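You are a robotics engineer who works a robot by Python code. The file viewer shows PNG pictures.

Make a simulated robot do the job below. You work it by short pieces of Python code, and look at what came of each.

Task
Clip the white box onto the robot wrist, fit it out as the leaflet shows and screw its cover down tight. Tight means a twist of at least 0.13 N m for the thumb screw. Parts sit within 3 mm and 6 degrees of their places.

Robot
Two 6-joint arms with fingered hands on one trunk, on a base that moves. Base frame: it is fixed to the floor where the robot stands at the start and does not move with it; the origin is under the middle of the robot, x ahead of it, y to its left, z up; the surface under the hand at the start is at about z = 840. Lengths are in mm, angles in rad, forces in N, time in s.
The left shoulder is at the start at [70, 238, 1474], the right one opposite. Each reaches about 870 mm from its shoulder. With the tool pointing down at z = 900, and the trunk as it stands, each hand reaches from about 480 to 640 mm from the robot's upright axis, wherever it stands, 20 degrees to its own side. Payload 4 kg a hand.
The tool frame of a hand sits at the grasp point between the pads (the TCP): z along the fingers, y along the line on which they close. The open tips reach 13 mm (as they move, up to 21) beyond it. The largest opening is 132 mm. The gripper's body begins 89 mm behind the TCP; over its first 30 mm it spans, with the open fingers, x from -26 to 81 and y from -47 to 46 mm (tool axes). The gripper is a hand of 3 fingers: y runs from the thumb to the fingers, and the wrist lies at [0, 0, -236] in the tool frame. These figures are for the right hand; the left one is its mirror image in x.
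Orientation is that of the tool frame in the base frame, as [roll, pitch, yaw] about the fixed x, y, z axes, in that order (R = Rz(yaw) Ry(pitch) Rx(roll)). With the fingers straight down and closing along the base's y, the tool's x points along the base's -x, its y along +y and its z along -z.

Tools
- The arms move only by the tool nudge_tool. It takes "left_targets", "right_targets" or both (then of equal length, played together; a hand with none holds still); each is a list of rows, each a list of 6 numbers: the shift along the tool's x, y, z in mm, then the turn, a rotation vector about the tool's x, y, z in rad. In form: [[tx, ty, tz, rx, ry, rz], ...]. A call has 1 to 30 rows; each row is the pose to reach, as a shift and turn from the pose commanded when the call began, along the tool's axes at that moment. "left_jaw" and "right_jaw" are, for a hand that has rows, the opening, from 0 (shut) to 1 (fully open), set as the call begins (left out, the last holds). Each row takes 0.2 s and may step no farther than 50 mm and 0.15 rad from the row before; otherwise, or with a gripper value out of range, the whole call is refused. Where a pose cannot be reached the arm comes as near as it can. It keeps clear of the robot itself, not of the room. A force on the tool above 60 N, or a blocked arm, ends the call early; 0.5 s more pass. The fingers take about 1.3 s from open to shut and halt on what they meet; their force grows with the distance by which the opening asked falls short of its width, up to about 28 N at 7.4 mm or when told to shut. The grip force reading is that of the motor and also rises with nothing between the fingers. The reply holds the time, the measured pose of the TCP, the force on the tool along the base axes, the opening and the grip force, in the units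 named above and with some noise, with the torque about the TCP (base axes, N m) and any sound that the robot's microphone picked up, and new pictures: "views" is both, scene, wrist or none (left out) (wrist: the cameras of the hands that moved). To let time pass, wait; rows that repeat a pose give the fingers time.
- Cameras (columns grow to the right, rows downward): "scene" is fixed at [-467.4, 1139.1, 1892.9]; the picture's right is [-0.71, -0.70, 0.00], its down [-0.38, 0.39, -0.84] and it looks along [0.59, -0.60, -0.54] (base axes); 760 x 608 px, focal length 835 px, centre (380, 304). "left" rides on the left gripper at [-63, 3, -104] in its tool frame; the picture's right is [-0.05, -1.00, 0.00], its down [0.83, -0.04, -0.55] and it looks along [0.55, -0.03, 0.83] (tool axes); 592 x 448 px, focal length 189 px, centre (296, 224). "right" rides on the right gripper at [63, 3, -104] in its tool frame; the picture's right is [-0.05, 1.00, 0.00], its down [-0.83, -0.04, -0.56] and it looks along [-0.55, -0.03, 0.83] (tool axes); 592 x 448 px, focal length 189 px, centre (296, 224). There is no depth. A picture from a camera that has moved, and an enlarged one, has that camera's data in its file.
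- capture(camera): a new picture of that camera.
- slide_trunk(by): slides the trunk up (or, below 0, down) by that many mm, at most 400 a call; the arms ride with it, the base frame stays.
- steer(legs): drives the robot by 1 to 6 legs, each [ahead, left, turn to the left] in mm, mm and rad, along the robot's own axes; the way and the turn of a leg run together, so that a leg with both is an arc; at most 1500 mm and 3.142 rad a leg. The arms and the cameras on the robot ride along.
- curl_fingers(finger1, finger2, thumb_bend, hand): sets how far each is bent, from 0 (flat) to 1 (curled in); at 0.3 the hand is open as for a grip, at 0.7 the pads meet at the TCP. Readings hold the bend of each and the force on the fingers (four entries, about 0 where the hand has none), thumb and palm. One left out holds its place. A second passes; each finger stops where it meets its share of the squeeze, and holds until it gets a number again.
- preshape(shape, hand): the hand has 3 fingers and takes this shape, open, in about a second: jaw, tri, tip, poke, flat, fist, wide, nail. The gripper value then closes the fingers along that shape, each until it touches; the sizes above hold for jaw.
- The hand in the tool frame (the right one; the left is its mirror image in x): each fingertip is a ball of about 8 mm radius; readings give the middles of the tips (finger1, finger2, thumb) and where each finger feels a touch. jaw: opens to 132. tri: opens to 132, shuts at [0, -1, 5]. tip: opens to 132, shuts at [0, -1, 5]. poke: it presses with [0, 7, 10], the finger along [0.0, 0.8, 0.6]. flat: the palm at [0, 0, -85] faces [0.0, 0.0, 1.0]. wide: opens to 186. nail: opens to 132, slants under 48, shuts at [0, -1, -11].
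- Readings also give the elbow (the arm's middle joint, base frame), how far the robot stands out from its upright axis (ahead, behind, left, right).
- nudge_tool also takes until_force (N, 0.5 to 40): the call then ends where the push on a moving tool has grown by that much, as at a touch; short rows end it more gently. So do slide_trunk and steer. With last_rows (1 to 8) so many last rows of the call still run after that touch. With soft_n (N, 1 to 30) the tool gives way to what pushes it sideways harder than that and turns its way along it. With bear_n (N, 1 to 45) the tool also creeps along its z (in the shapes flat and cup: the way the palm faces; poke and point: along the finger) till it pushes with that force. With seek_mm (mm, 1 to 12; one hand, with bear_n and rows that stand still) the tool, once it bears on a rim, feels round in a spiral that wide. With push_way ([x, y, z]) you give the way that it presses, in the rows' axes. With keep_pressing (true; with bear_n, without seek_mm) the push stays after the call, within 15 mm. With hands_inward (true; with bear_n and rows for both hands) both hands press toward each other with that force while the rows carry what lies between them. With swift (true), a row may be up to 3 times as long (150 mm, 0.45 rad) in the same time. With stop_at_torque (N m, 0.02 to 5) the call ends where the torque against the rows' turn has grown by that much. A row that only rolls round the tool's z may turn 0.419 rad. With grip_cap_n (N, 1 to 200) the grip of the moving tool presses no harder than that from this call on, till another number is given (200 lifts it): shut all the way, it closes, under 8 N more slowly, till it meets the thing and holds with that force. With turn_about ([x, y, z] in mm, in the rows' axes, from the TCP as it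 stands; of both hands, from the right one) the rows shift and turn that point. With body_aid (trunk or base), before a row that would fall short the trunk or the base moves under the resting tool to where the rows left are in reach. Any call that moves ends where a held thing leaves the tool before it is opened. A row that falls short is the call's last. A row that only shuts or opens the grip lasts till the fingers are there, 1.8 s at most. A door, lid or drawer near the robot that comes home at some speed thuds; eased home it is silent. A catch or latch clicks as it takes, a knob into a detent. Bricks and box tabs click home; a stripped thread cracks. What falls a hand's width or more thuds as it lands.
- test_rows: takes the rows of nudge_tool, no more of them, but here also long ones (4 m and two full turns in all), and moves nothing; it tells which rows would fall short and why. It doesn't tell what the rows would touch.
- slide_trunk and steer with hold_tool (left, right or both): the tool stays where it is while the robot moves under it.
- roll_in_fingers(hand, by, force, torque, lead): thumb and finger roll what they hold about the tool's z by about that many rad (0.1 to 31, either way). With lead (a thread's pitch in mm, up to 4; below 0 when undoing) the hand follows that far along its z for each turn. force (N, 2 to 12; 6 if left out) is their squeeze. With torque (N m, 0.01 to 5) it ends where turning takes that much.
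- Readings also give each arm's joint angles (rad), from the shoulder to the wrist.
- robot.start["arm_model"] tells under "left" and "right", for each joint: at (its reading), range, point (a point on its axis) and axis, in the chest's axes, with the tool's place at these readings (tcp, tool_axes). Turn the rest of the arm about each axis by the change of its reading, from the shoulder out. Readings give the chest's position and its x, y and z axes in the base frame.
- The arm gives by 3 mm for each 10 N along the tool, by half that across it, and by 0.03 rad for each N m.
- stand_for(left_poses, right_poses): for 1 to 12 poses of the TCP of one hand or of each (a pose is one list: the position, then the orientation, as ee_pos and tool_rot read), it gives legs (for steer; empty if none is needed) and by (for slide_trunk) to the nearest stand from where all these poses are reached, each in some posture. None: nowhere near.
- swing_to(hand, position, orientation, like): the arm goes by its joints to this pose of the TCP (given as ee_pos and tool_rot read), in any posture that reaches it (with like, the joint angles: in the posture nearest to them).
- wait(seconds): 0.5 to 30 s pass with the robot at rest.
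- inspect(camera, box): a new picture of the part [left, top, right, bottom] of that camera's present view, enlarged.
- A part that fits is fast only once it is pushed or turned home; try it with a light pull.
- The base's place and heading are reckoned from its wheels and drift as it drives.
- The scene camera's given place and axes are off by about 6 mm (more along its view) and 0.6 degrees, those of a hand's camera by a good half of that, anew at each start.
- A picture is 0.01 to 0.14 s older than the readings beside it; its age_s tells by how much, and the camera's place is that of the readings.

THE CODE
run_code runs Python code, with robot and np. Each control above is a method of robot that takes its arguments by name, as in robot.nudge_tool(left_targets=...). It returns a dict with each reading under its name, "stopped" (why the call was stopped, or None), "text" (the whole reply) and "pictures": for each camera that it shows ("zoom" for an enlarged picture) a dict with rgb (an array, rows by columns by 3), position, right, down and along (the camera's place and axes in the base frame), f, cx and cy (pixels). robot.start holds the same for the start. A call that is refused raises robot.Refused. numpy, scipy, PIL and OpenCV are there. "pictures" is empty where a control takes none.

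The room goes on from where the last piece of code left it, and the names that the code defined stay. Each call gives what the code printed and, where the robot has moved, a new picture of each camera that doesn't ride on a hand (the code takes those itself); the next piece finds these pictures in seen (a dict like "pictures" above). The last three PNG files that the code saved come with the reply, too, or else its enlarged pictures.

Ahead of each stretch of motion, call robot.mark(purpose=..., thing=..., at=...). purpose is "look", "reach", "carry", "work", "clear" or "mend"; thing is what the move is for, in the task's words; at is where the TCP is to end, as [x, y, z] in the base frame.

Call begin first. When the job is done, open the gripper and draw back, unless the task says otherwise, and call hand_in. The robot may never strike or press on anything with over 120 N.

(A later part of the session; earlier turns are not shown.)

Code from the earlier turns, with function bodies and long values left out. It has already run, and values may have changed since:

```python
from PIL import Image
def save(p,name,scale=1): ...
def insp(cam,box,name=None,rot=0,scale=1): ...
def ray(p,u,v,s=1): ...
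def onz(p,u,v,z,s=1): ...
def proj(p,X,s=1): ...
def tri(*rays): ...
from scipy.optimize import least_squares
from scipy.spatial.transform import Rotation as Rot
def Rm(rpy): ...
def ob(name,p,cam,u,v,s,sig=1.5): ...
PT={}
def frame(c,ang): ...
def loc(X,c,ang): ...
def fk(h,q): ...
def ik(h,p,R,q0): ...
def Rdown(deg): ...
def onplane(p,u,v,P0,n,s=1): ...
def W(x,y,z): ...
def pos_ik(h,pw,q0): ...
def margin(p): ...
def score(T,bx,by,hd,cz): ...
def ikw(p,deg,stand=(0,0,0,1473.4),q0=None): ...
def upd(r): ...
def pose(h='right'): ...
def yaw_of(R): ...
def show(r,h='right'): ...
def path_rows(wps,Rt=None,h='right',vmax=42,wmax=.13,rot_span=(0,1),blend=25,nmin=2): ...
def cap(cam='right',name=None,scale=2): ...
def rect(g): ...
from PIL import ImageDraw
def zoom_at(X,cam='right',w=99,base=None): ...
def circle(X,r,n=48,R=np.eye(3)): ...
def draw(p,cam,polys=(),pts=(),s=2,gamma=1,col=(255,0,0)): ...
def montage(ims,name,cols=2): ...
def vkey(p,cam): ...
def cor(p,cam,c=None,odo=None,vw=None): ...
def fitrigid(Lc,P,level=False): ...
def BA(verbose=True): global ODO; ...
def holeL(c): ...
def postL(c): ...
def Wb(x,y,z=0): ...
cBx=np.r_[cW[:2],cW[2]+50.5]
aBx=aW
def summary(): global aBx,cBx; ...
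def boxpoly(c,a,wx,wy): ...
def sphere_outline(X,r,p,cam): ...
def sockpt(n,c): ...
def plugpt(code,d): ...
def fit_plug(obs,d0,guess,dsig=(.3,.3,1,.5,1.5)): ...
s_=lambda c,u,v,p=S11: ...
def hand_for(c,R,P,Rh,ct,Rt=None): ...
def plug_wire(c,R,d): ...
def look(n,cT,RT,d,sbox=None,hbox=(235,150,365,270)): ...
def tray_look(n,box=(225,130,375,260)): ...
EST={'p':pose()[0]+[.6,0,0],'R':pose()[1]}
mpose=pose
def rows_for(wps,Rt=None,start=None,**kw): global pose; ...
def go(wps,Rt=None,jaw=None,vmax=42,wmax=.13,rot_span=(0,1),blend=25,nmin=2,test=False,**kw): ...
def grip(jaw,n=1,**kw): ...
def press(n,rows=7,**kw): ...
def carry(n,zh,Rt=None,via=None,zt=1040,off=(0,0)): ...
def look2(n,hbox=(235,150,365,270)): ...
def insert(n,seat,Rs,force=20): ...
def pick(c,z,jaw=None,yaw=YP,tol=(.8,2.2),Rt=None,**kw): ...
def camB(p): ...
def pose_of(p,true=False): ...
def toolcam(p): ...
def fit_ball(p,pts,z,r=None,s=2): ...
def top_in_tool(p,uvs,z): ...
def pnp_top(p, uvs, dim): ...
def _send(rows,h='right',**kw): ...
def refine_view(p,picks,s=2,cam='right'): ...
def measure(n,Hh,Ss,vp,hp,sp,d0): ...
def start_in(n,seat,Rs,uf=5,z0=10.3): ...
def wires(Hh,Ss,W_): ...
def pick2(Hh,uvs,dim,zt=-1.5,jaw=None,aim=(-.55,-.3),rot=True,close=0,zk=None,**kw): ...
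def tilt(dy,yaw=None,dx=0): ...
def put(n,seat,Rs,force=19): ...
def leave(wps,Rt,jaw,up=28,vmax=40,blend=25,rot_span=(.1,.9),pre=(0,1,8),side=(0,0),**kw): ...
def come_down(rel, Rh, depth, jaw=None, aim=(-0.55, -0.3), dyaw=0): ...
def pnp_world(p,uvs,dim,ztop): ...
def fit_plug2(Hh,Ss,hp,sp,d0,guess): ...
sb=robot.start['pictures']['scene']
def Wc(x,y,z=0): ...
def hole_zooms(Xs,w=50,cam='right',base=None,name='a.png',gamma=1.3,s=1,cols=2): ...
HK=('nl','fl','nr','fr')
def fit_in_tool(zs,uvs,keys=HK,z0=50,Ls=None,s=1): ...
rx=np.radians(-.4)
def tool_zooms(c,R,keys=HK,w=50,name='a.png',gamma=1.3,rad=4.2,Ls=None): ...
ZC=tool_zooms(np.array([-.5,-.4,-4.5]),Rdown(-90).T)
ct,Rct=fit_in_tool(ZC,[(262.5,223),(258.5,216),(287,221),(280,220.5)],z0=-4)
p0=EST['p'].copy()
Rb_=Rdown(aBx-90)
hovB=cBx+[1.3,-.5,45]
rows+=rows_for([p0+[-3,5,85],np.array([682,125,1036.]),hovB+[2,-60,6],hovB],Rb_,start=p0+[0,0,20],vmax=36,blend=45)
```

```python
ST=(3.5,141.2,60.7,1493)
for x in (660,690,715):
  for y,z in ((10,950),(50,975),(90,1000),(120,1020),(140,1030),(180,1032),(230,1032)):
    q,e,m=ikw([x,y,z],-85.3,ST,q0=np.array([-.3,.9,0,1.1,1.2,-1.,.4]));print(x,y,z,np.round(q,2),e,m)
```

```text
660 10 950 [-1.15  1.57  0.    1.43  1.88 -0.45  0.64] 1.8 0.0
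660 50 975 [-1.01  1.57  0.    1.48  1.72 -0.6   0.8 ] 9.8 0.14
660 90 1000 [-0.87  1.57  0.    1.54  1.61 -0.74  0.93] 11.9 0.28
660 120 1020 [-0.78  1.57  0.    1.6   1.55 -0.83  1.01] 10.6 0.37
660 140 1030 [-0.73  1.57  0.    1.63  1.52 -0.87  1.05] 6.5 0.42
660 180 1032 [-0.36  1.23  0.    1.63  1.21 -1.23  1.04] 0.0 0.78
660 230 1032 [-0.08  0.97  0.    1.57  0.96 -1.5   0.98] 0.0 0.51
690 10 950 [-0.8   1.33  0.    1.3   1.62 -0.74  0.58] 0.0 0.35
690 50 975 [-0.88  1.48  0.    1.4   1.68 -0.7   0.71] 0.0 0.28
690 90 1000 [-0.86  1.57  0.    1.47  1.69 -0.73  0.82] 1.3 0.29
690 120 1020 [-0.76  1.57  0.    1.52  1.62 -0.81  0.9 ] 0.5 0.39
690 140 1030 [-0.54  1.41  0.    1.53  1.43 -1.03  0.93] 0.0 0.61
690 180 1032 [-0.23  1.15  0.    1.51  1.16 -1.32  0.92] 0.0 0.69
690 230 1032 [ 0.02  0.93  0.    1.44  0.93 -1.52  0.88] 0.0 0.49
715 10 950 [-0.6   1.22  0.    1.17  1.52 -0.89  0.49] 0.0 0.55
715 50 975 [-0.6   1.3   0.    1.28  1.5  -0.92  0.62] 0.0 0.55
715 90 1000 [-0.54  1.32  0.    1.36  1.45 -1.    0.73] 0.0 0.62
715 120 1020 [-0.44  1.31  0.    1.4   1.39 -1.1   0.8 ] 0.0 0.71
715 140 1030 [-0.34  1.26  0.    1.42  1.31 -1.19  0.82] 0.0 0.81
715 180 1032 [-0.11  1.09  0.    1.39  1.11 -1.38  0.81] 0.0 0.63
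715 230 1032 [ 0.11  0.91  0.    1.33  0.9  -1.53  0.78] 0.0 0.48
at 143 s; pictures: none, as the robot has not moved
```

```python
rows=[np.r_[np.array([0,0,z])@EST['R'],0,0,0] for z in (6,)]
rows+=rows_for([p0+[0,0,30],p0+[14,10,85],np.array([722,115,1030.]),np.array([700,230,1037.]),hovB],Rb_,start=p0+[0,0,6],vmax=36,blend=45)
t=robot.test_rows(right_targets=[list(map(float,x)) for x in rows])['text'].split('\n')[0];print(len(rows),t)
print(np.round([EST['p']+EST['R']@np.array(x[:3]) for x in rows],0))
if 'every row' in t:
    r=_send(rows)
    ZC=tool_zooms(ct,Rct)
    Sb=insp('scene',[180,250,320,362]);draw(Sb,'scene',[boxpoly(cBx,aBx,129,179)],s=1.6).save('b.png')
    cap('right','c.png')
```

```text
16 every row is in reach
[[ 700.    6.  876.]
 [ 700.    6.  883.]
 [ 702.    7.  904.]
 [ 709.   13.  935.]
 [ 715.   29.  964.]
 [ 717.   56.  986.]
 [ 720.   84. 1006.]
 [ 719.  114. 1022.]
 [ 716.  147. 1031.]
 [ 710.  180. 1034.]
 [ 702.  214. 1035.]
 [ 693.  247. 1035.]
 [ 682.  279. 1034.]
 [ 671.  310. 1032.]
 [ 664.  329. 1030.]
 [ 661.  336. 1030.]]
t 147.1 stop: None | pos [ 659.2  336.6 1029.3] yaw -85.29 z-axis [-0.002, -0.0, -1.0] F [0.2, -0.7, 0.6] M [-0.01, 0.01, -0.06] w 125.8 gf 28.4
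    right_finger forces: [15.2, 15.1, 0.0, 0.1, 30.0, 0.0]
    right_fingertips: [[11.8, 68.1, 6.8], [-11.9, 69.4, 4.6], [-0.4, -72.6, 5.0]]
    right_touch: [[10.8, 63.8, -1.5], [-11.6, 64.5, -2.5], [0.3, -65.3, -4.1]]
    right_joint angles: [0.302, 0.611, 0.0, 1.367, 0.586, -1.703, 0.859]
    right joints allow a turn about the tool's z of: [2.094, -3.84]
    by picture [ 658.5   336.57 1030.2 ] EST [ 659.77  336.28 1029.81]
at 147 s; pictures: scene, a.png, b.png, c.png
```

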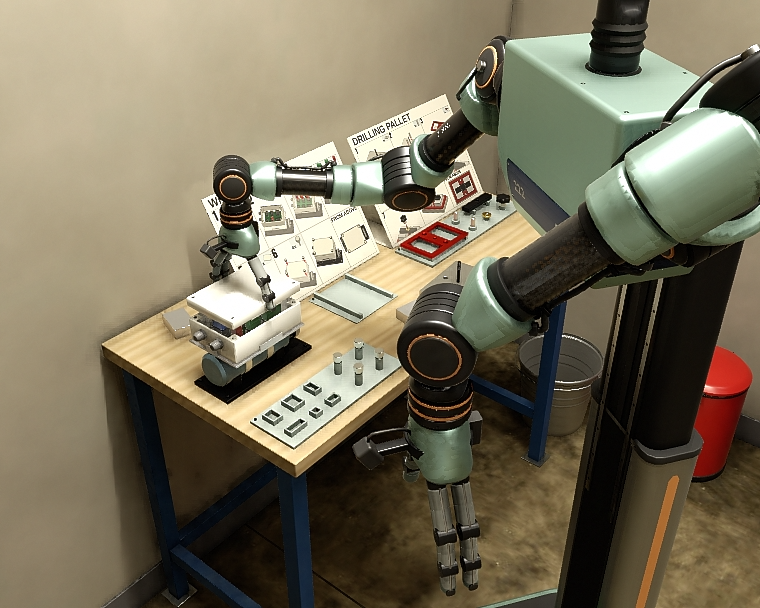

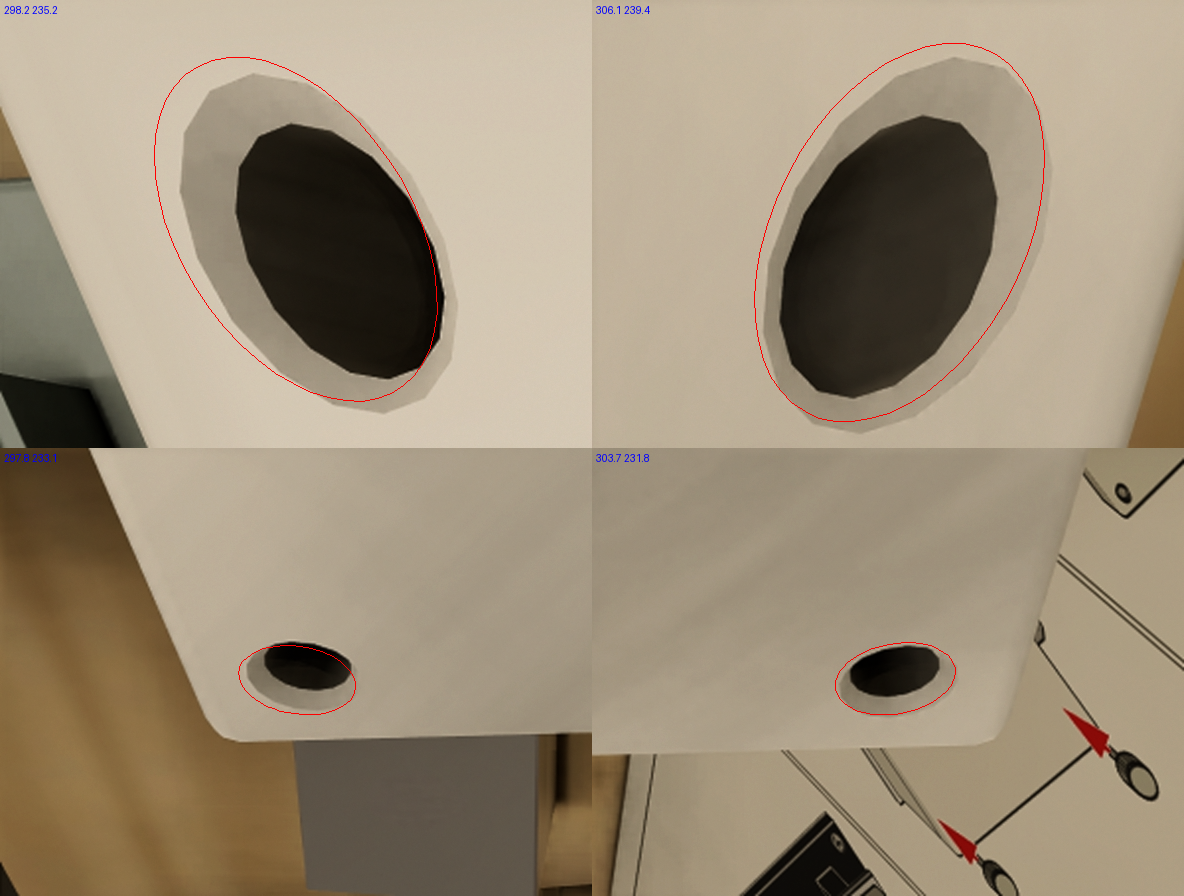

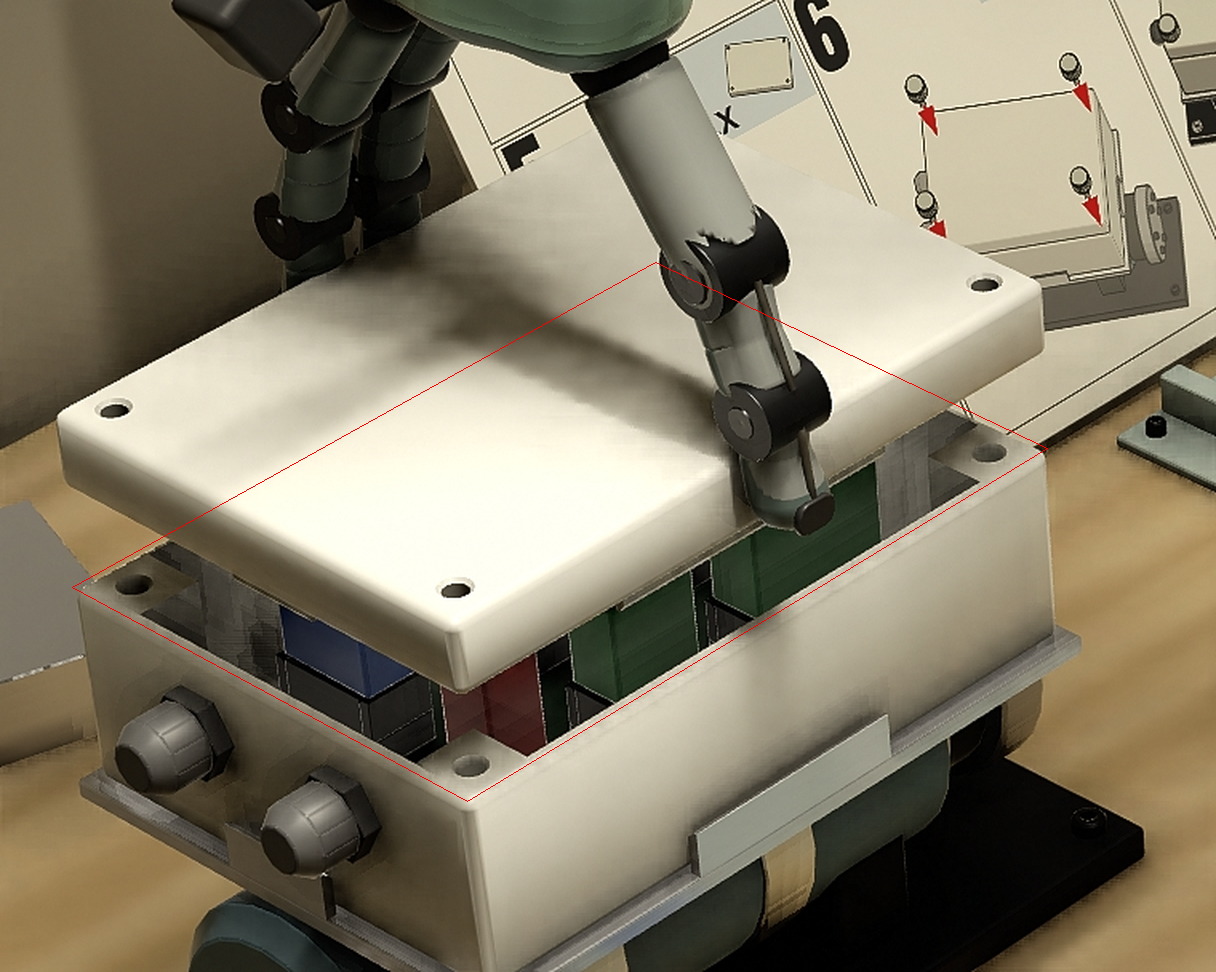

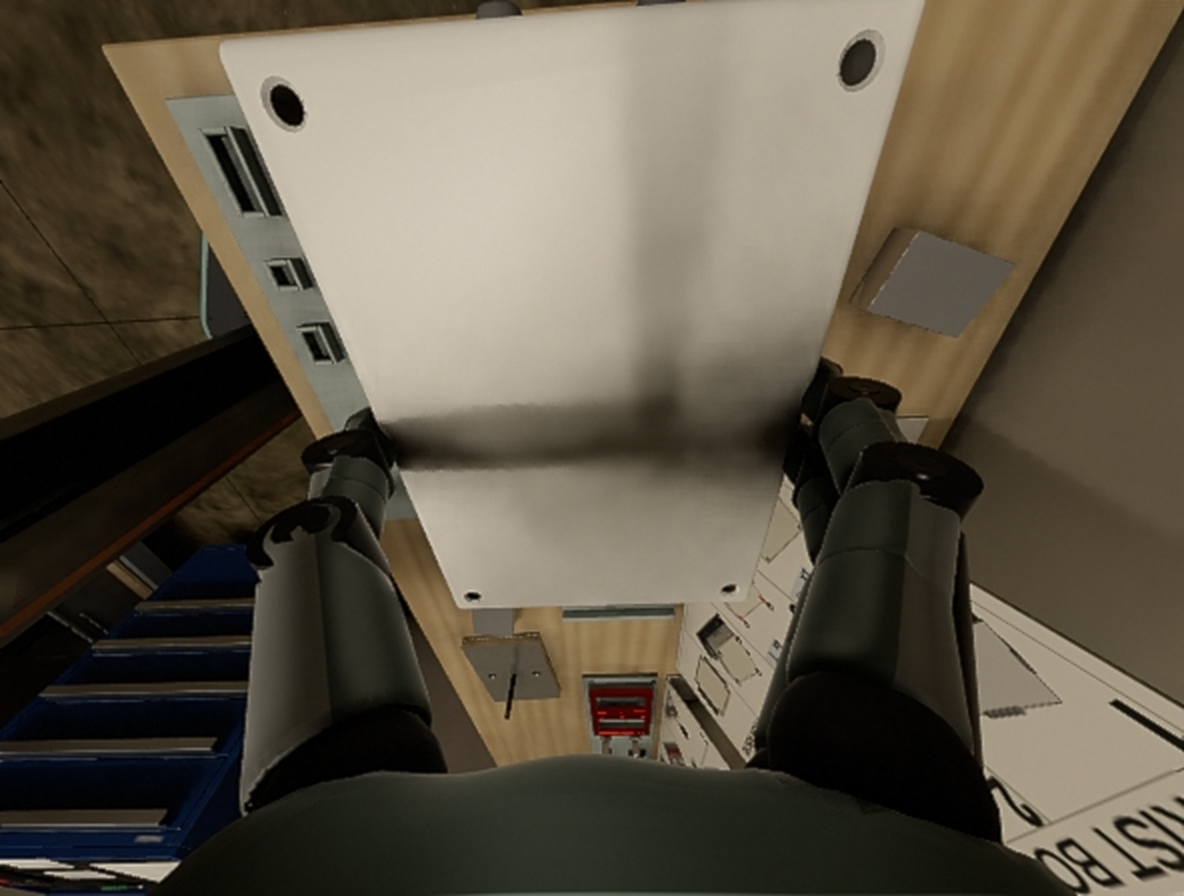

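```python
ct,Rct=fit_in_tool(ZC,[(321.5,249),(313.5,252),(302,231),(305,234)],z0=-4)
Ph=(mpose()[0]+pose_of(ZC[0])[0])/2;Rh=pose_of(ZC[0])[1]
cw=Ph+Rh@ct;Rw=Rh@Rct;print(cw,np.degrees(Rot.from_matrix(Rw).as_rotvec()))
def scene_pairs(cw,Rw,keys=('fl','nl','nr'),w=40):
    zs=[];ims=[]
    for k in keys:
        A=cw+Rw@np.array(holeL(k),float);B=Wb(*holeL(k))
        z=zoom_at((A+B)/2,'scene',w=w,base=sb);zs.append(z)
        im=draw(z,'scene',[circle(A,4.2),circle(B,3.5)],s=1,gamma=1.2)
        q=cor(z,'scene');ImageDraw.Draw(im).text((4,4),str(np.round(proj(q,A),1))+str(np.round(proj(q,B),1)),fill=(0,0,255));ims.append(im)
    montage(ims,'a.png');return zs
SP=scene_pairs(cw,Rw)
```

```text
c [-0.31 -1.39 -3.68] rot deg [-0.27  0.16 -0.04] res [-0.6 -0.9 -0.5  0.9  1.2 -1.1  1.4  1. ]
[ 657.5   336.17 1033.44] [ 0.09 -0.05  4.73]
at 147 s; pictures: a.png
```

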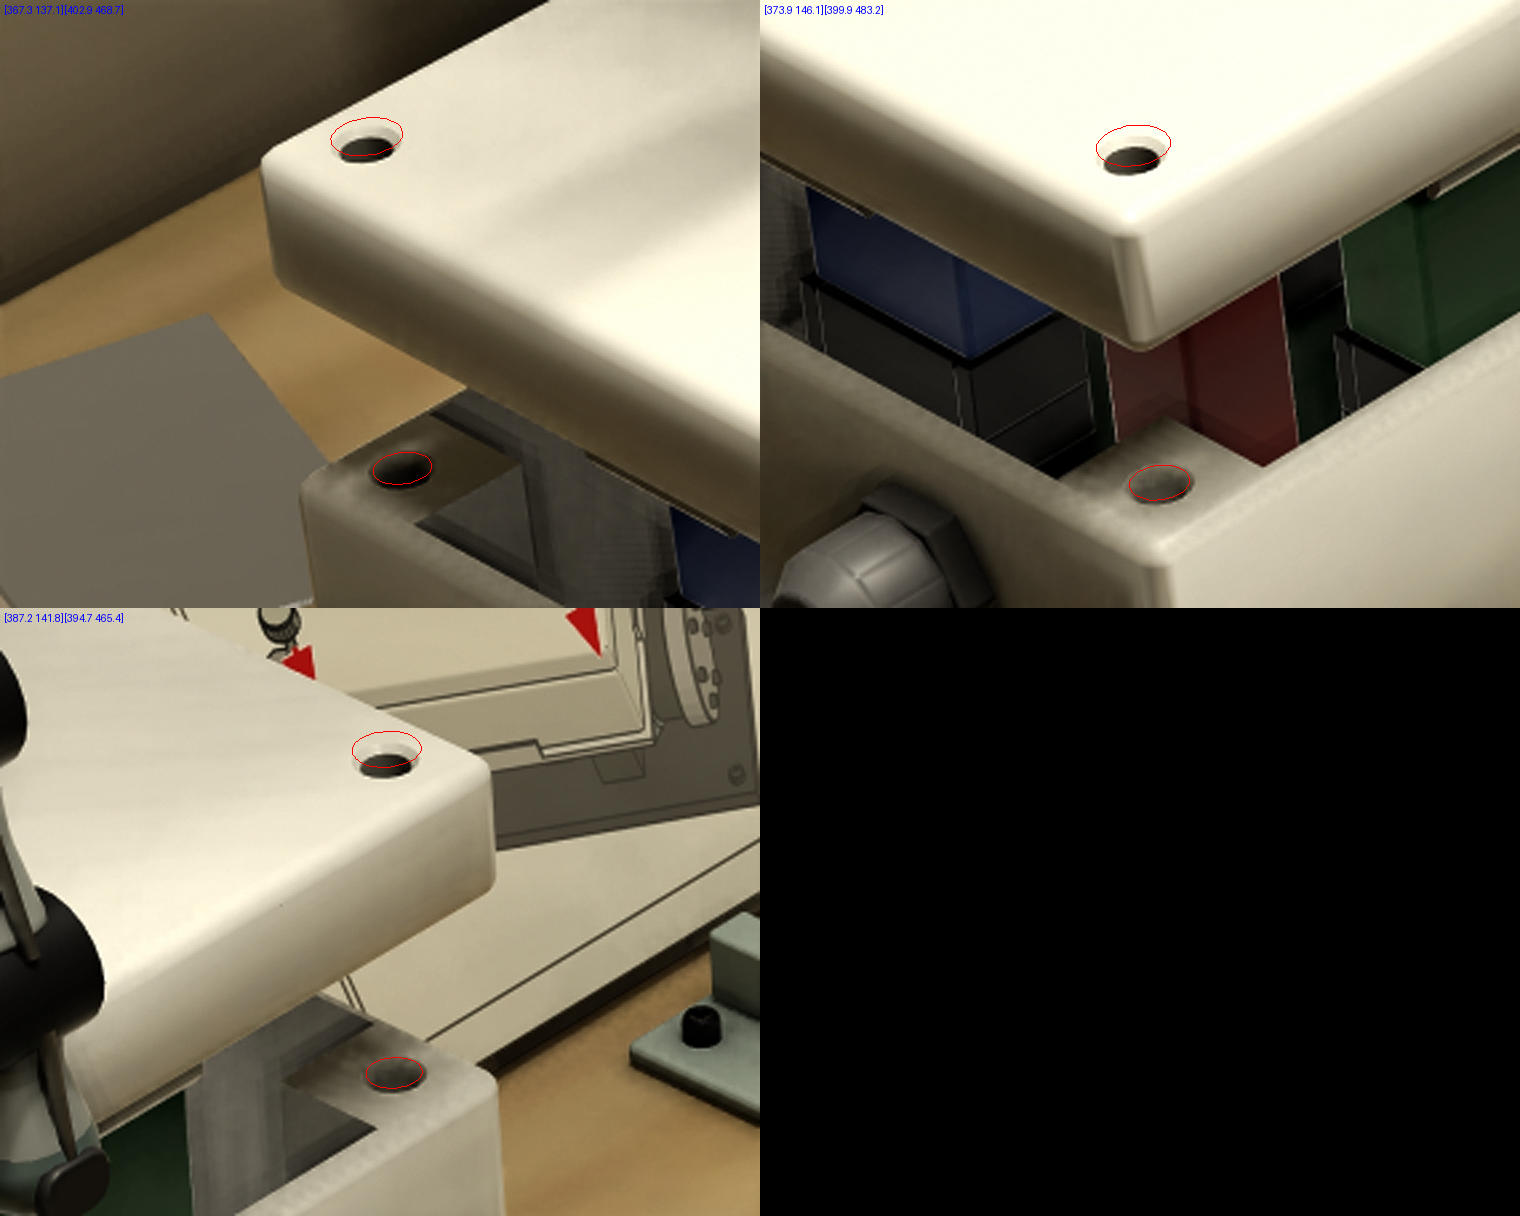

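```python
G1=insp('right',[225,0,275,38]);G2=insp('right',[305,0,355,38])
Sg=insp('scene',[186,322,236,362]);q=cor(Sg,'scene')
print(PT['gl_f'],PT['gl_n'])
ims=[draw(G1,'right',[],s=1,gamma=.7),draw(G2,'right',[],s=1,gamma=.7),draw(Sg,'scene',[],s=1)]
montage(ims,'a.png')
```

```text
[ 568.25 -382.72  870.72] [ 520.46 -385.71  870.73]
at 147 s; pictures: a.png
```

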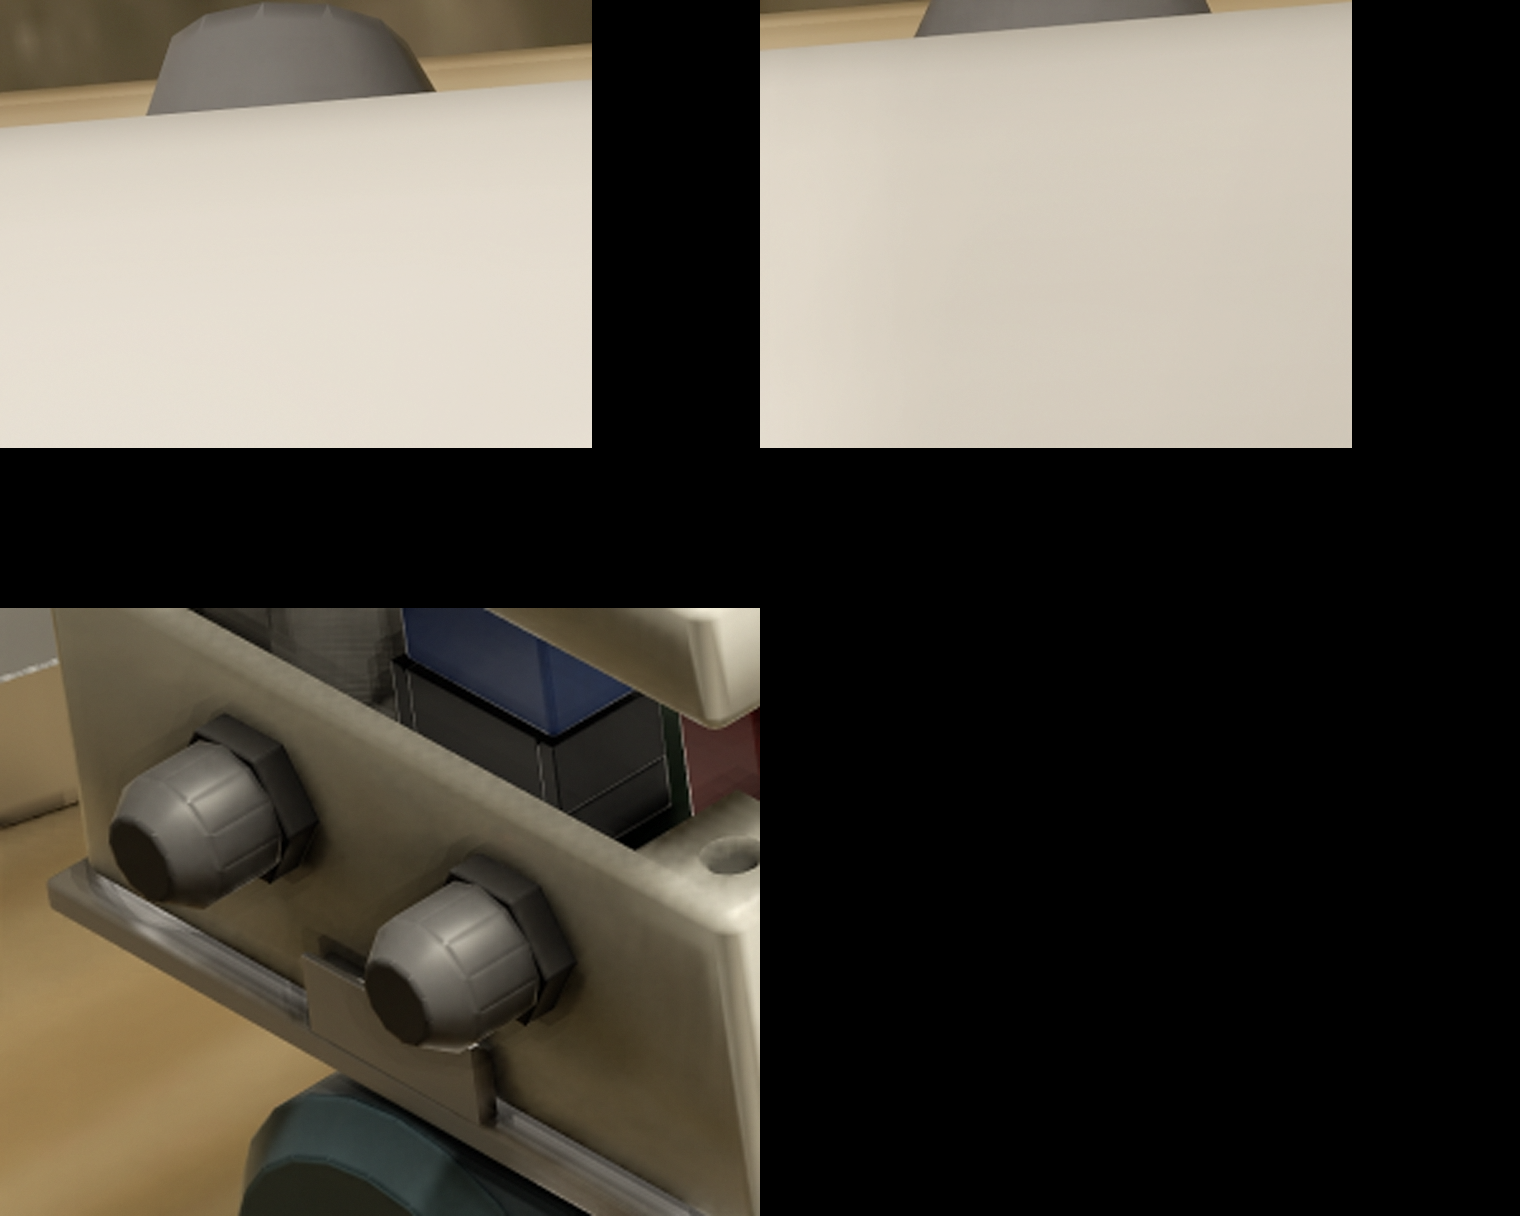

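```python
q=cor(Sg,'scene')
r_=least_squares(lambda x:np.r_[proj(q,Wb(24,x[0],x[1]))-[139,262],proj(q,Wb(-24,x[0],x[1]))-[396,402]],[112,-24]);print(r_.x,r_.fun);gy,gz=r_.x
def on_cover_plane(z,uv,depth):
    q=toolcam(z);d=q['along']+(uv[0]-q['cx'])/q['f']*q['right']+(uv[1]-q['cy'])/q['f']*q['down']
    o=(q['position']-ct)@Rct;d=d@Rct;return o+d*((-depth-o[2])/d[2])
dep=cw[2]-.5-(cBx[2]+gz)
P=[on_cover_plane(G1,(147,116),dep),on_cover_plane(G1,(438,93),dep),on_cover_plane(G2,(154,38),dep),on_cover_plane(G2,(453,14),dep),on_cover_plane(G1,(290,3),dep)]
print(np.round(P,2),np.mean(P[:4],0))
obsA=[(367,144),(371.5,155.5),(385.5,152)];obsB=[(401.5,470),(400.5,485),(395,467.5)]
for dz in (-1.5,-.75,0,.75):
    def f(x):
        R=frame(0,x[2])@Rw;c=cw+[x[0],x[1],dz]
        return np.concatenate([(proj(cor(z,'scene'),c+R@np.array(holeL(k),float))-a)-(proj(cor(z,'scene'),Wb(*holeL(k)))-b) for z,k,a,b in zip(SP,('fl','nl','nr'),obsA,obsB)])
    r_=least_squares(f,[0,0,0.]);c=cw+[r_.x[0],r_.x[1],dz];print(dz,'box in cover axes',(cBx-c)@frame(0,aBx),'dyaw',aBx-4.73-r_.x[2],np.round(r_.fun,1))
```

```text
[110.28 -21.2 ] [ 0.51 -1.64 -0.49  1.62]
[[-29.32 107.6  -69.22]
 [-14.25 107.58 -69.22]
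 [ 19.4  107.62 -69.22]
 [ 34.43 107.61 -69.22]
 [-21.22 111.05 -69.22]] [  2.57 107.6  -69.22]
-1.5 box in cover axes [  1.61   0.37 -47.02] dyaw 0.18936344231847663 [-1.3  0.4  0.2 -0.6  1.1  0.1]
-0.75 box in cover axes [  2.51  -0.38 -47.77] dyaw 0.17907485844427218 [-1.9  0.3  0.2 -0.4  1.7 -0.2]
0 box in cover axes [  3.4   -1.13 -48.52] dyaw 0.16876095932973734 [-2.6  0.3  0.3 -0.2  2.4 -0.6]
0.75 box in cover axes [  4.3   -1.87 -49.27] dyaw 0.15841781550243408 [-3.2  0.3  0.3  0.   3.1 -0.9]
at 147 s; pictures: none, as the robot has not moved
```

```python
d0=frame(0,aBx)@np.array([2.55,-.4,0])
rz=-np.radians(.12)
rows=[np.r_[(d0*min(1,z/8)+[0,0,-z])@EST['R'],0,0,rz] for z in (5,10,15,19,22,25,27,29,31,33)]
r=_send(rows,until_force=4)
Sb=insp('scene',[180,262,320,374]);draw(Sb,'scene',[],s=1.6).save('b.png')
```

```text
t 149.3 stop: stopped in row 8 (right hand): the force on the tool changed by as much as was asked; the commanded pose now lies on the row's line, as far along as the tool got | pos [ 662.8  336.8 1004.7] yaw -85.35 z-axis [0.005, -0.001, -1.0] F [-0.9, -0.5, -0.5] M [0.0, -0.03, -0.02] w 125.3 gf 27.7
    right_finger forces: [15.0, 14.9, 0.0, 0.1, 30.7, 0.0]
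    right_fingertips: [[12.3, 68.2, 4.8], [-11.9, 69.4, 4.6], [-0.4, -72.6, 5.0]]
    right_touch: [[11.3, 64.4, -3.1], [-11.9, 63.1, -2.0], [-0.1, -65.8, -4.3]]
    right_joint angles: [0.305, 0.583, 0.0, 1.292, 0.55, -1.635, 0.824]
    right joints allow a turn about the tool's z of: [2.094, -3.665]
    stopped in row 8 (right hand): the force on the tool changed by as much as was asked; the commanded pose now lies on the row's line, as far along as the tool got
    by picture [ 661.07  336.61 1005.09] EST [ 662.07  336.78 1004.89]
at 149 s; pictures: scene, b.png
```

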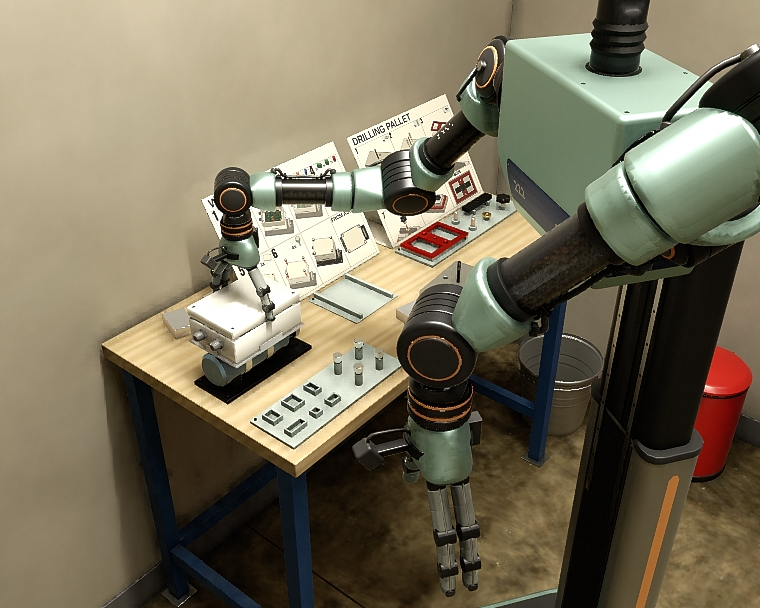

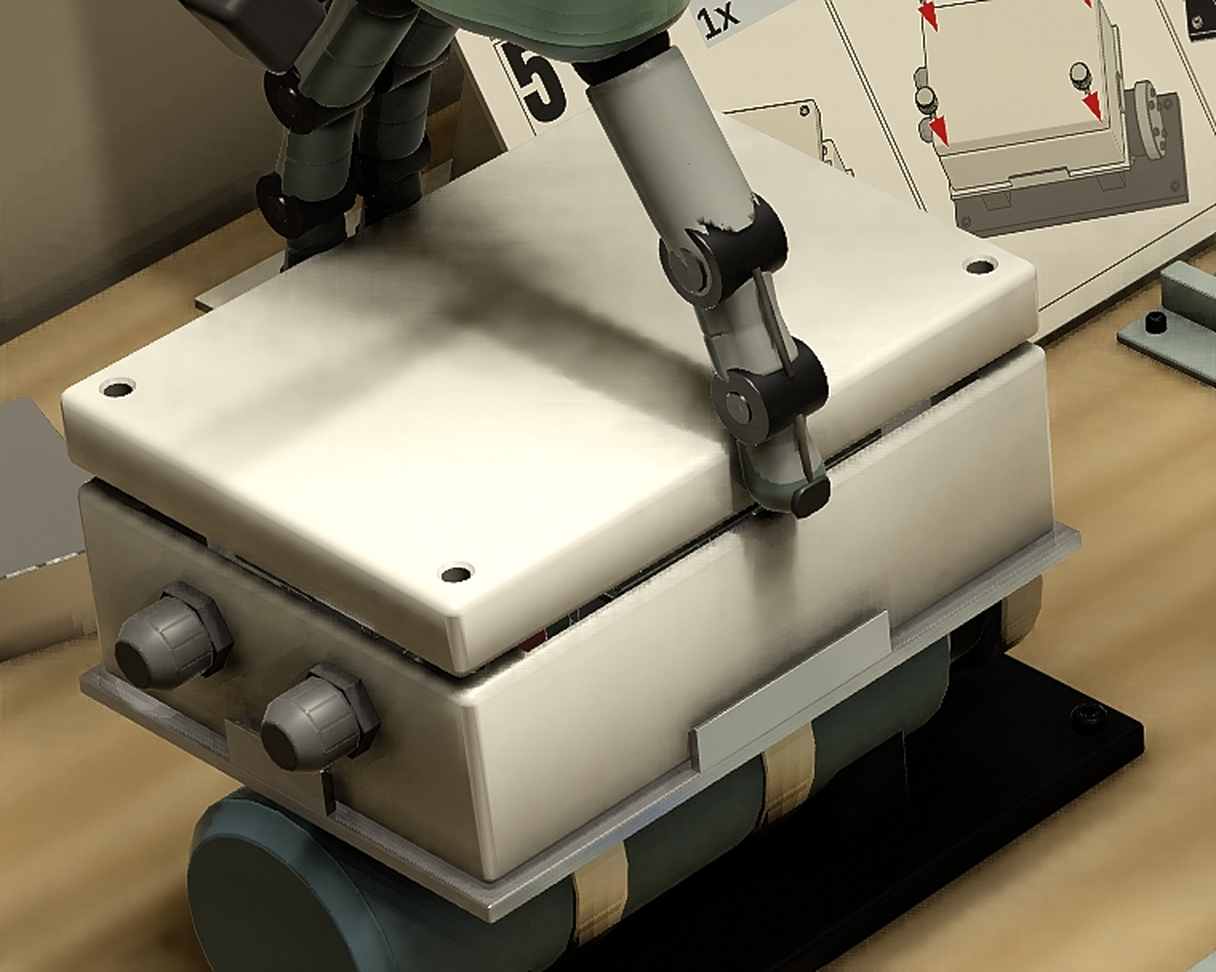

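```python
ZC=tool_zooms(ct,Rct,name='c.png')
Ph=(mpose()[0]+pose_of(ZC[0])[0])/2;Rh=pose_of(ZC[0])[1]
cw=Ph+Rh@ct;Rw=Rh@Rct;print(cw,np.degrees(Rot.from_matrix(Rw).as_rotvec()))
zs=[];ims=[]
for k,L in (('fl',(64.3,89.3)),('nl',(-64.3,89.3)),('nr',(-64.3,-89.3))):
    A=cw+Rw@np.array(holeL(k),float)
    z=zoom_at(Wb(L[0],L[1],8),'scene',w=40,base=sb);zs.append(z)
    im=draw(z,'scene',[circle(A,4.2),circle(Wb(*holeL(k))+[0,0,18],4.2)],s=1,gamma=1.2)
    q=cor(z,'scene');ImageDraw.Draw(im).text((4,4),str(np.round(proj(q,A),1)),fill=(0,0,255));ims.append(im)
montage(ims,'a.png');SP2=zs
G1=insp('right',[220,0,270,38]);G2=insp('right',[305,0,355,38])
montage([draw(G1,'right',[],s=1,gamma=.7),draw(G2,'right',[],s=1,gamma=.7)],'b.png')
```

```text
[ 660.56  336.29 1008.57] [ 0.1  -0.44  4.6 ]
at 149 s; pictures: c.png, a.png, b.png
```

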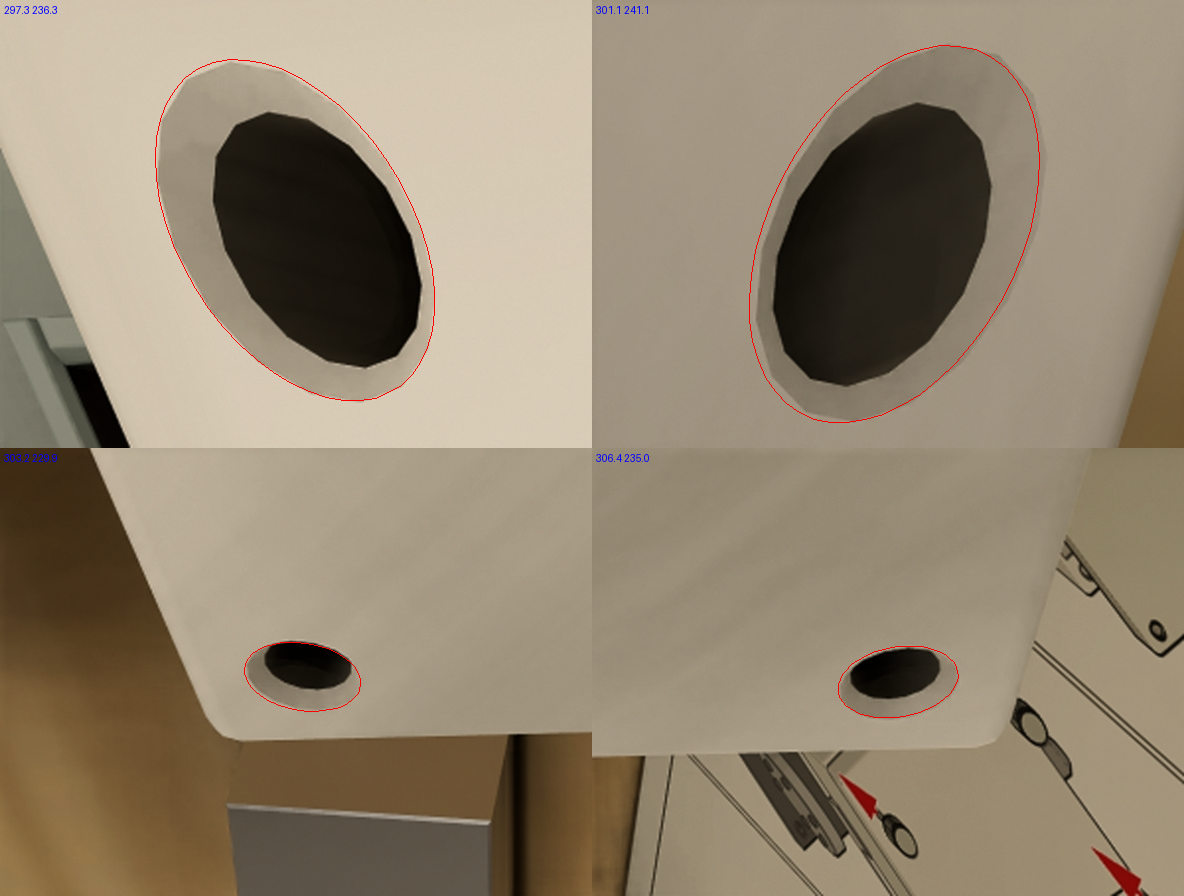

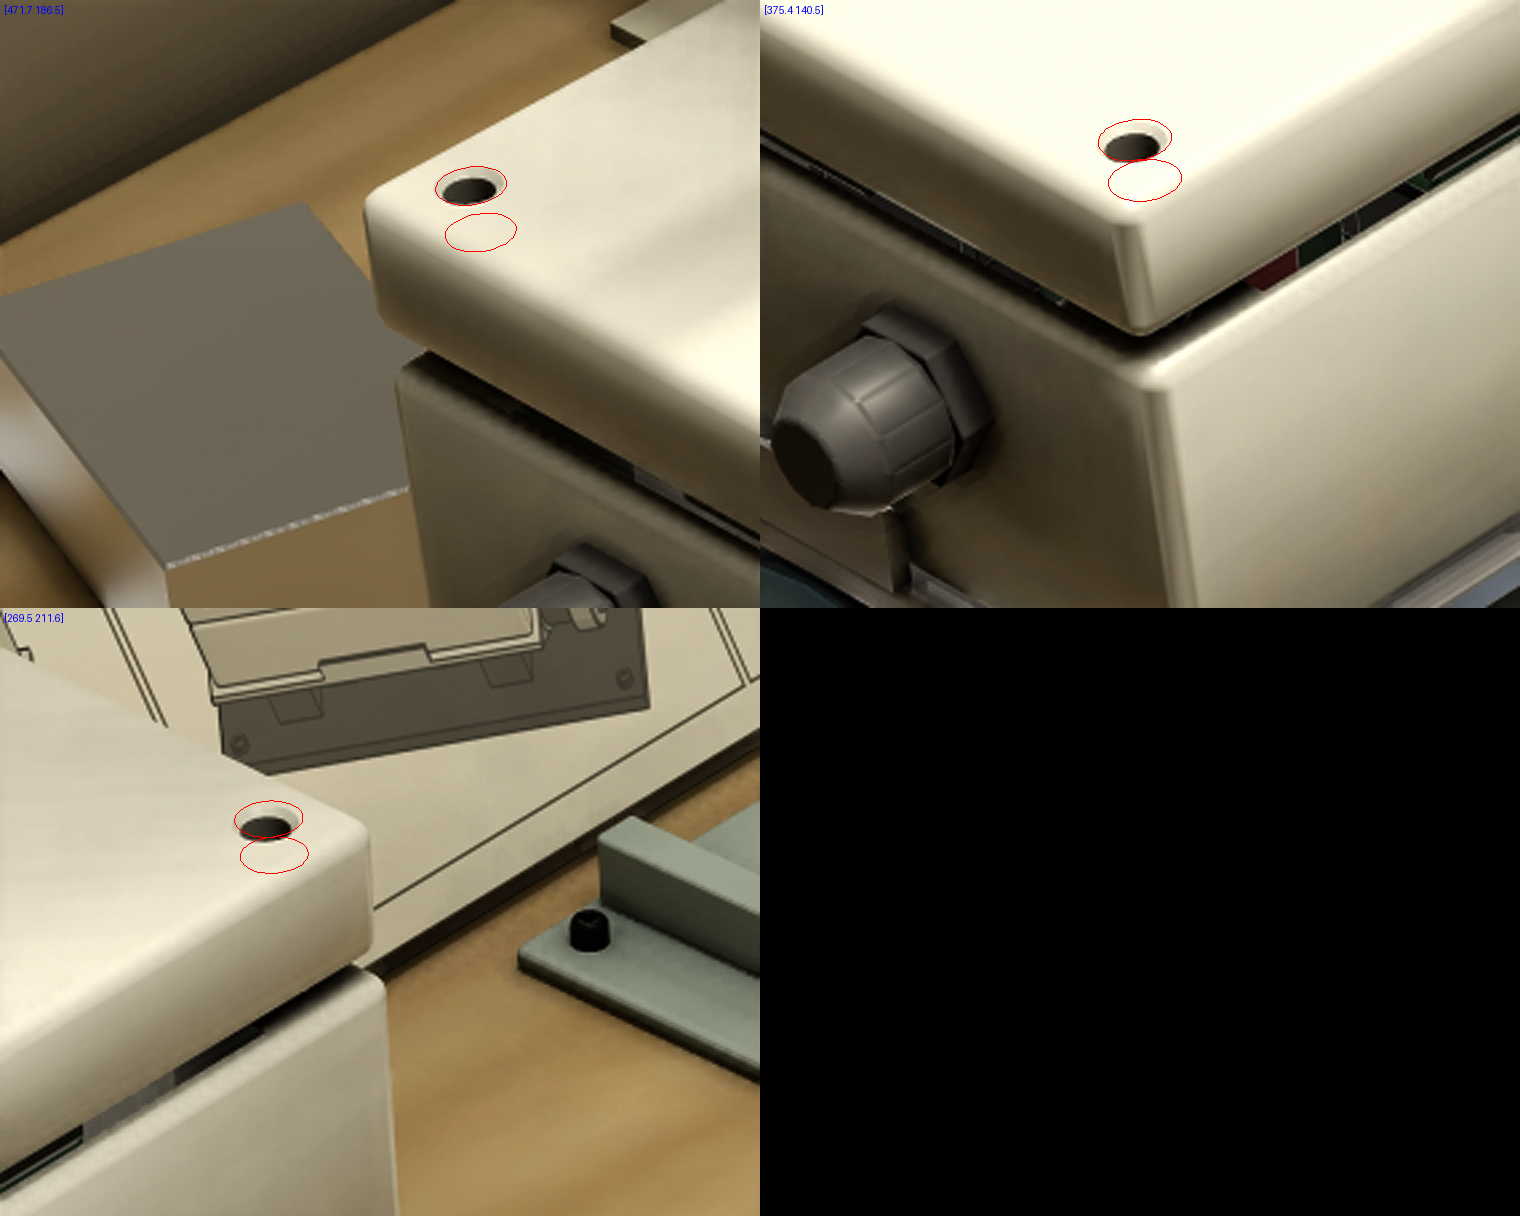

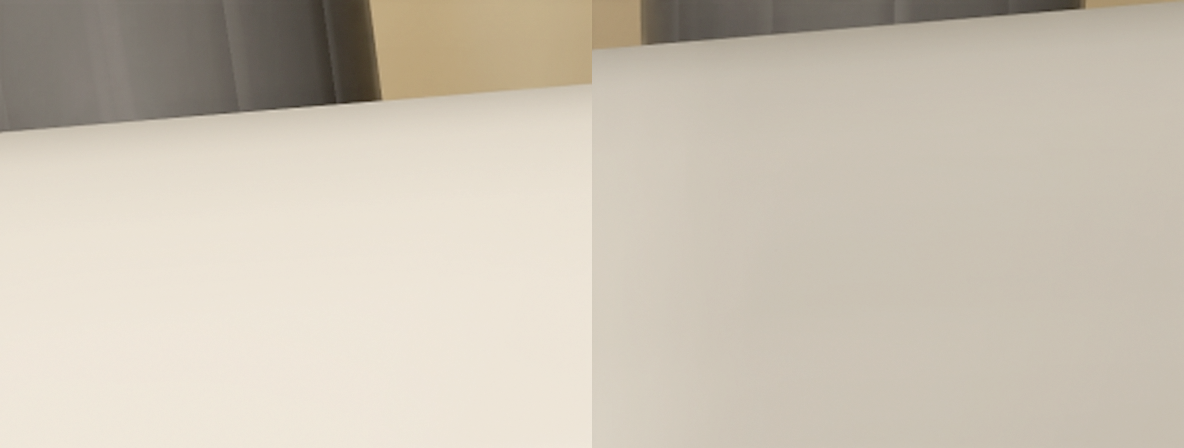

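```python
def on_world_plane(z,uv,zw):
    q=toolcam(z);d=q['along']+(uv[0]-q['cx'])/q['f']*q['right']+(uv[1]-q['cy'])/q['f']*q['down']
    o=Ph+Rh@q['position'];d=Rh@d;return o+d*((zw-o[2])/d[2])
P=[(on_world_plane(z,uv,cBx[2]+gz+.5)-cw)@frame(0,aBx) for z,uv in((G1,(381,100)),(G2,(49,45)),(G2,(493,9)))]
print(np.round(P,2),(P[0]+P[1])/2)
obsA=[(470,187),(372.5,143),(266.5,216)];dB=[np.array(b)-proj(cor(z,'scene'),Wb(*holeL(k))) for z,k,b in zip(SP,('fl','nl','nr'),obsB)]
for dz in (-1.5,-.75,0,.75):
    def f(x):
        R=frame(0,x[2])@Rw;c=cw+[x[0],x[1],dz]
        return np.concatenate([(proj(cor(z,'scene'),c+R@np.array(holeL(k),float))-a)+b for z,k,a,b in zip(SP2,('fl','nl','nr'),obsA,dB)])
    r_=least_squares(f,[0,0,0.]);c=cw+[r_.x[0],r_.x[1],dz];print(dz,'box in cover axes',(cBx-c)@frame(0,aBx),'dyaw',aBx-4.6-r_.x[2],np.round(r_.fun,1))
```

```text
[[-15.89 101.15 -44.35]
 [ 13.35 101.14 -44.35]
 [ 32.43 101.12 -44.35]] [ -1.27 101.15 -44.35]
-1.5 box in cover axes [ -2.53   1.33 -22.16] dyaw 0.30380127413428054 [-0.5  0.5 -0.1 -0.5  0.7 -0.1]
-0.75 box in cover axes [ -1.65   0.6  -22.91] dyaw 0.2941086400240631 [-1.1  0.5 -0.1 -0.3  1.3 -0.5]
0 box in cover axes [ -0.78  -0.13 -23.66] dyaw 0.2843899828632086 [-1.8  0.5 -0.1 -0.1  2.  -0.8]
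0.75 box in cover axes [  0.1   -0.86 -24.41] dyaw 0.2746458495299623 [-2.4  0.5 -0.1  0.2  2.6 -1.2]
at 149 s; pictures: none, as the robot has not moved
```

```python
d0=frame(0,aBx)@np.array([-1.2,.25,0])
w=EST['R'].T@np.radians([0,.3,.22])
rows=[np.r_[(d0+[0,0,-z])@EST['R'],w] for z in (0,1,3,5,7,8.5)]
r=_send(rows,until_force=6)
Sb=insp('scene',[180,262,320,374]);draw(Sb,'scene',[],s=1.6).save('b.png')
```

```text
t 151.1 stop: stopped in row 6 (right hand): the force on the tool changed by as much as was asked; the commanded pose now lies on the row's line, as far along as the tool got | pos [ 662.2  334.2 1000.9] yaw -84.83 z-axis [-0.006, -0.003, -1.0] F [-0.3, 0.2, 0.9] M [0.0, -0.03, -0.05] w 125.1 gf 28.4
    right_finger forces: [15.2, 15.0, 0.0, 0.0, 30.9, 0.1]
    right_fingertips: [[12.3, 68.2, 4.8], [-11.9, 69.4, 4.6], [-0.4, -72.6, 5.0]]
    right_touch: [[10.2, 64.1, -2.2], [-11.7, 63.8, -1.4], [-0.2, -65.8, -3.9]]
    right_joint angles: [0.312, 0.579, 0.0, 1.271, 0.555, -1.632, 0.806]
    right joints allow a turn about the tool's z of: [2.094, -3.665]
    stopped in row 6 (right hand): the force on the tool changed by as much as was asked; the commanded pose now lies on the row's line, as far along as the tool got
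    by picture [ 661.35  337.35 1000.71] EST [ 661.82  335.75 1000.33]
at 151 s; pictures: scene, b.png
```

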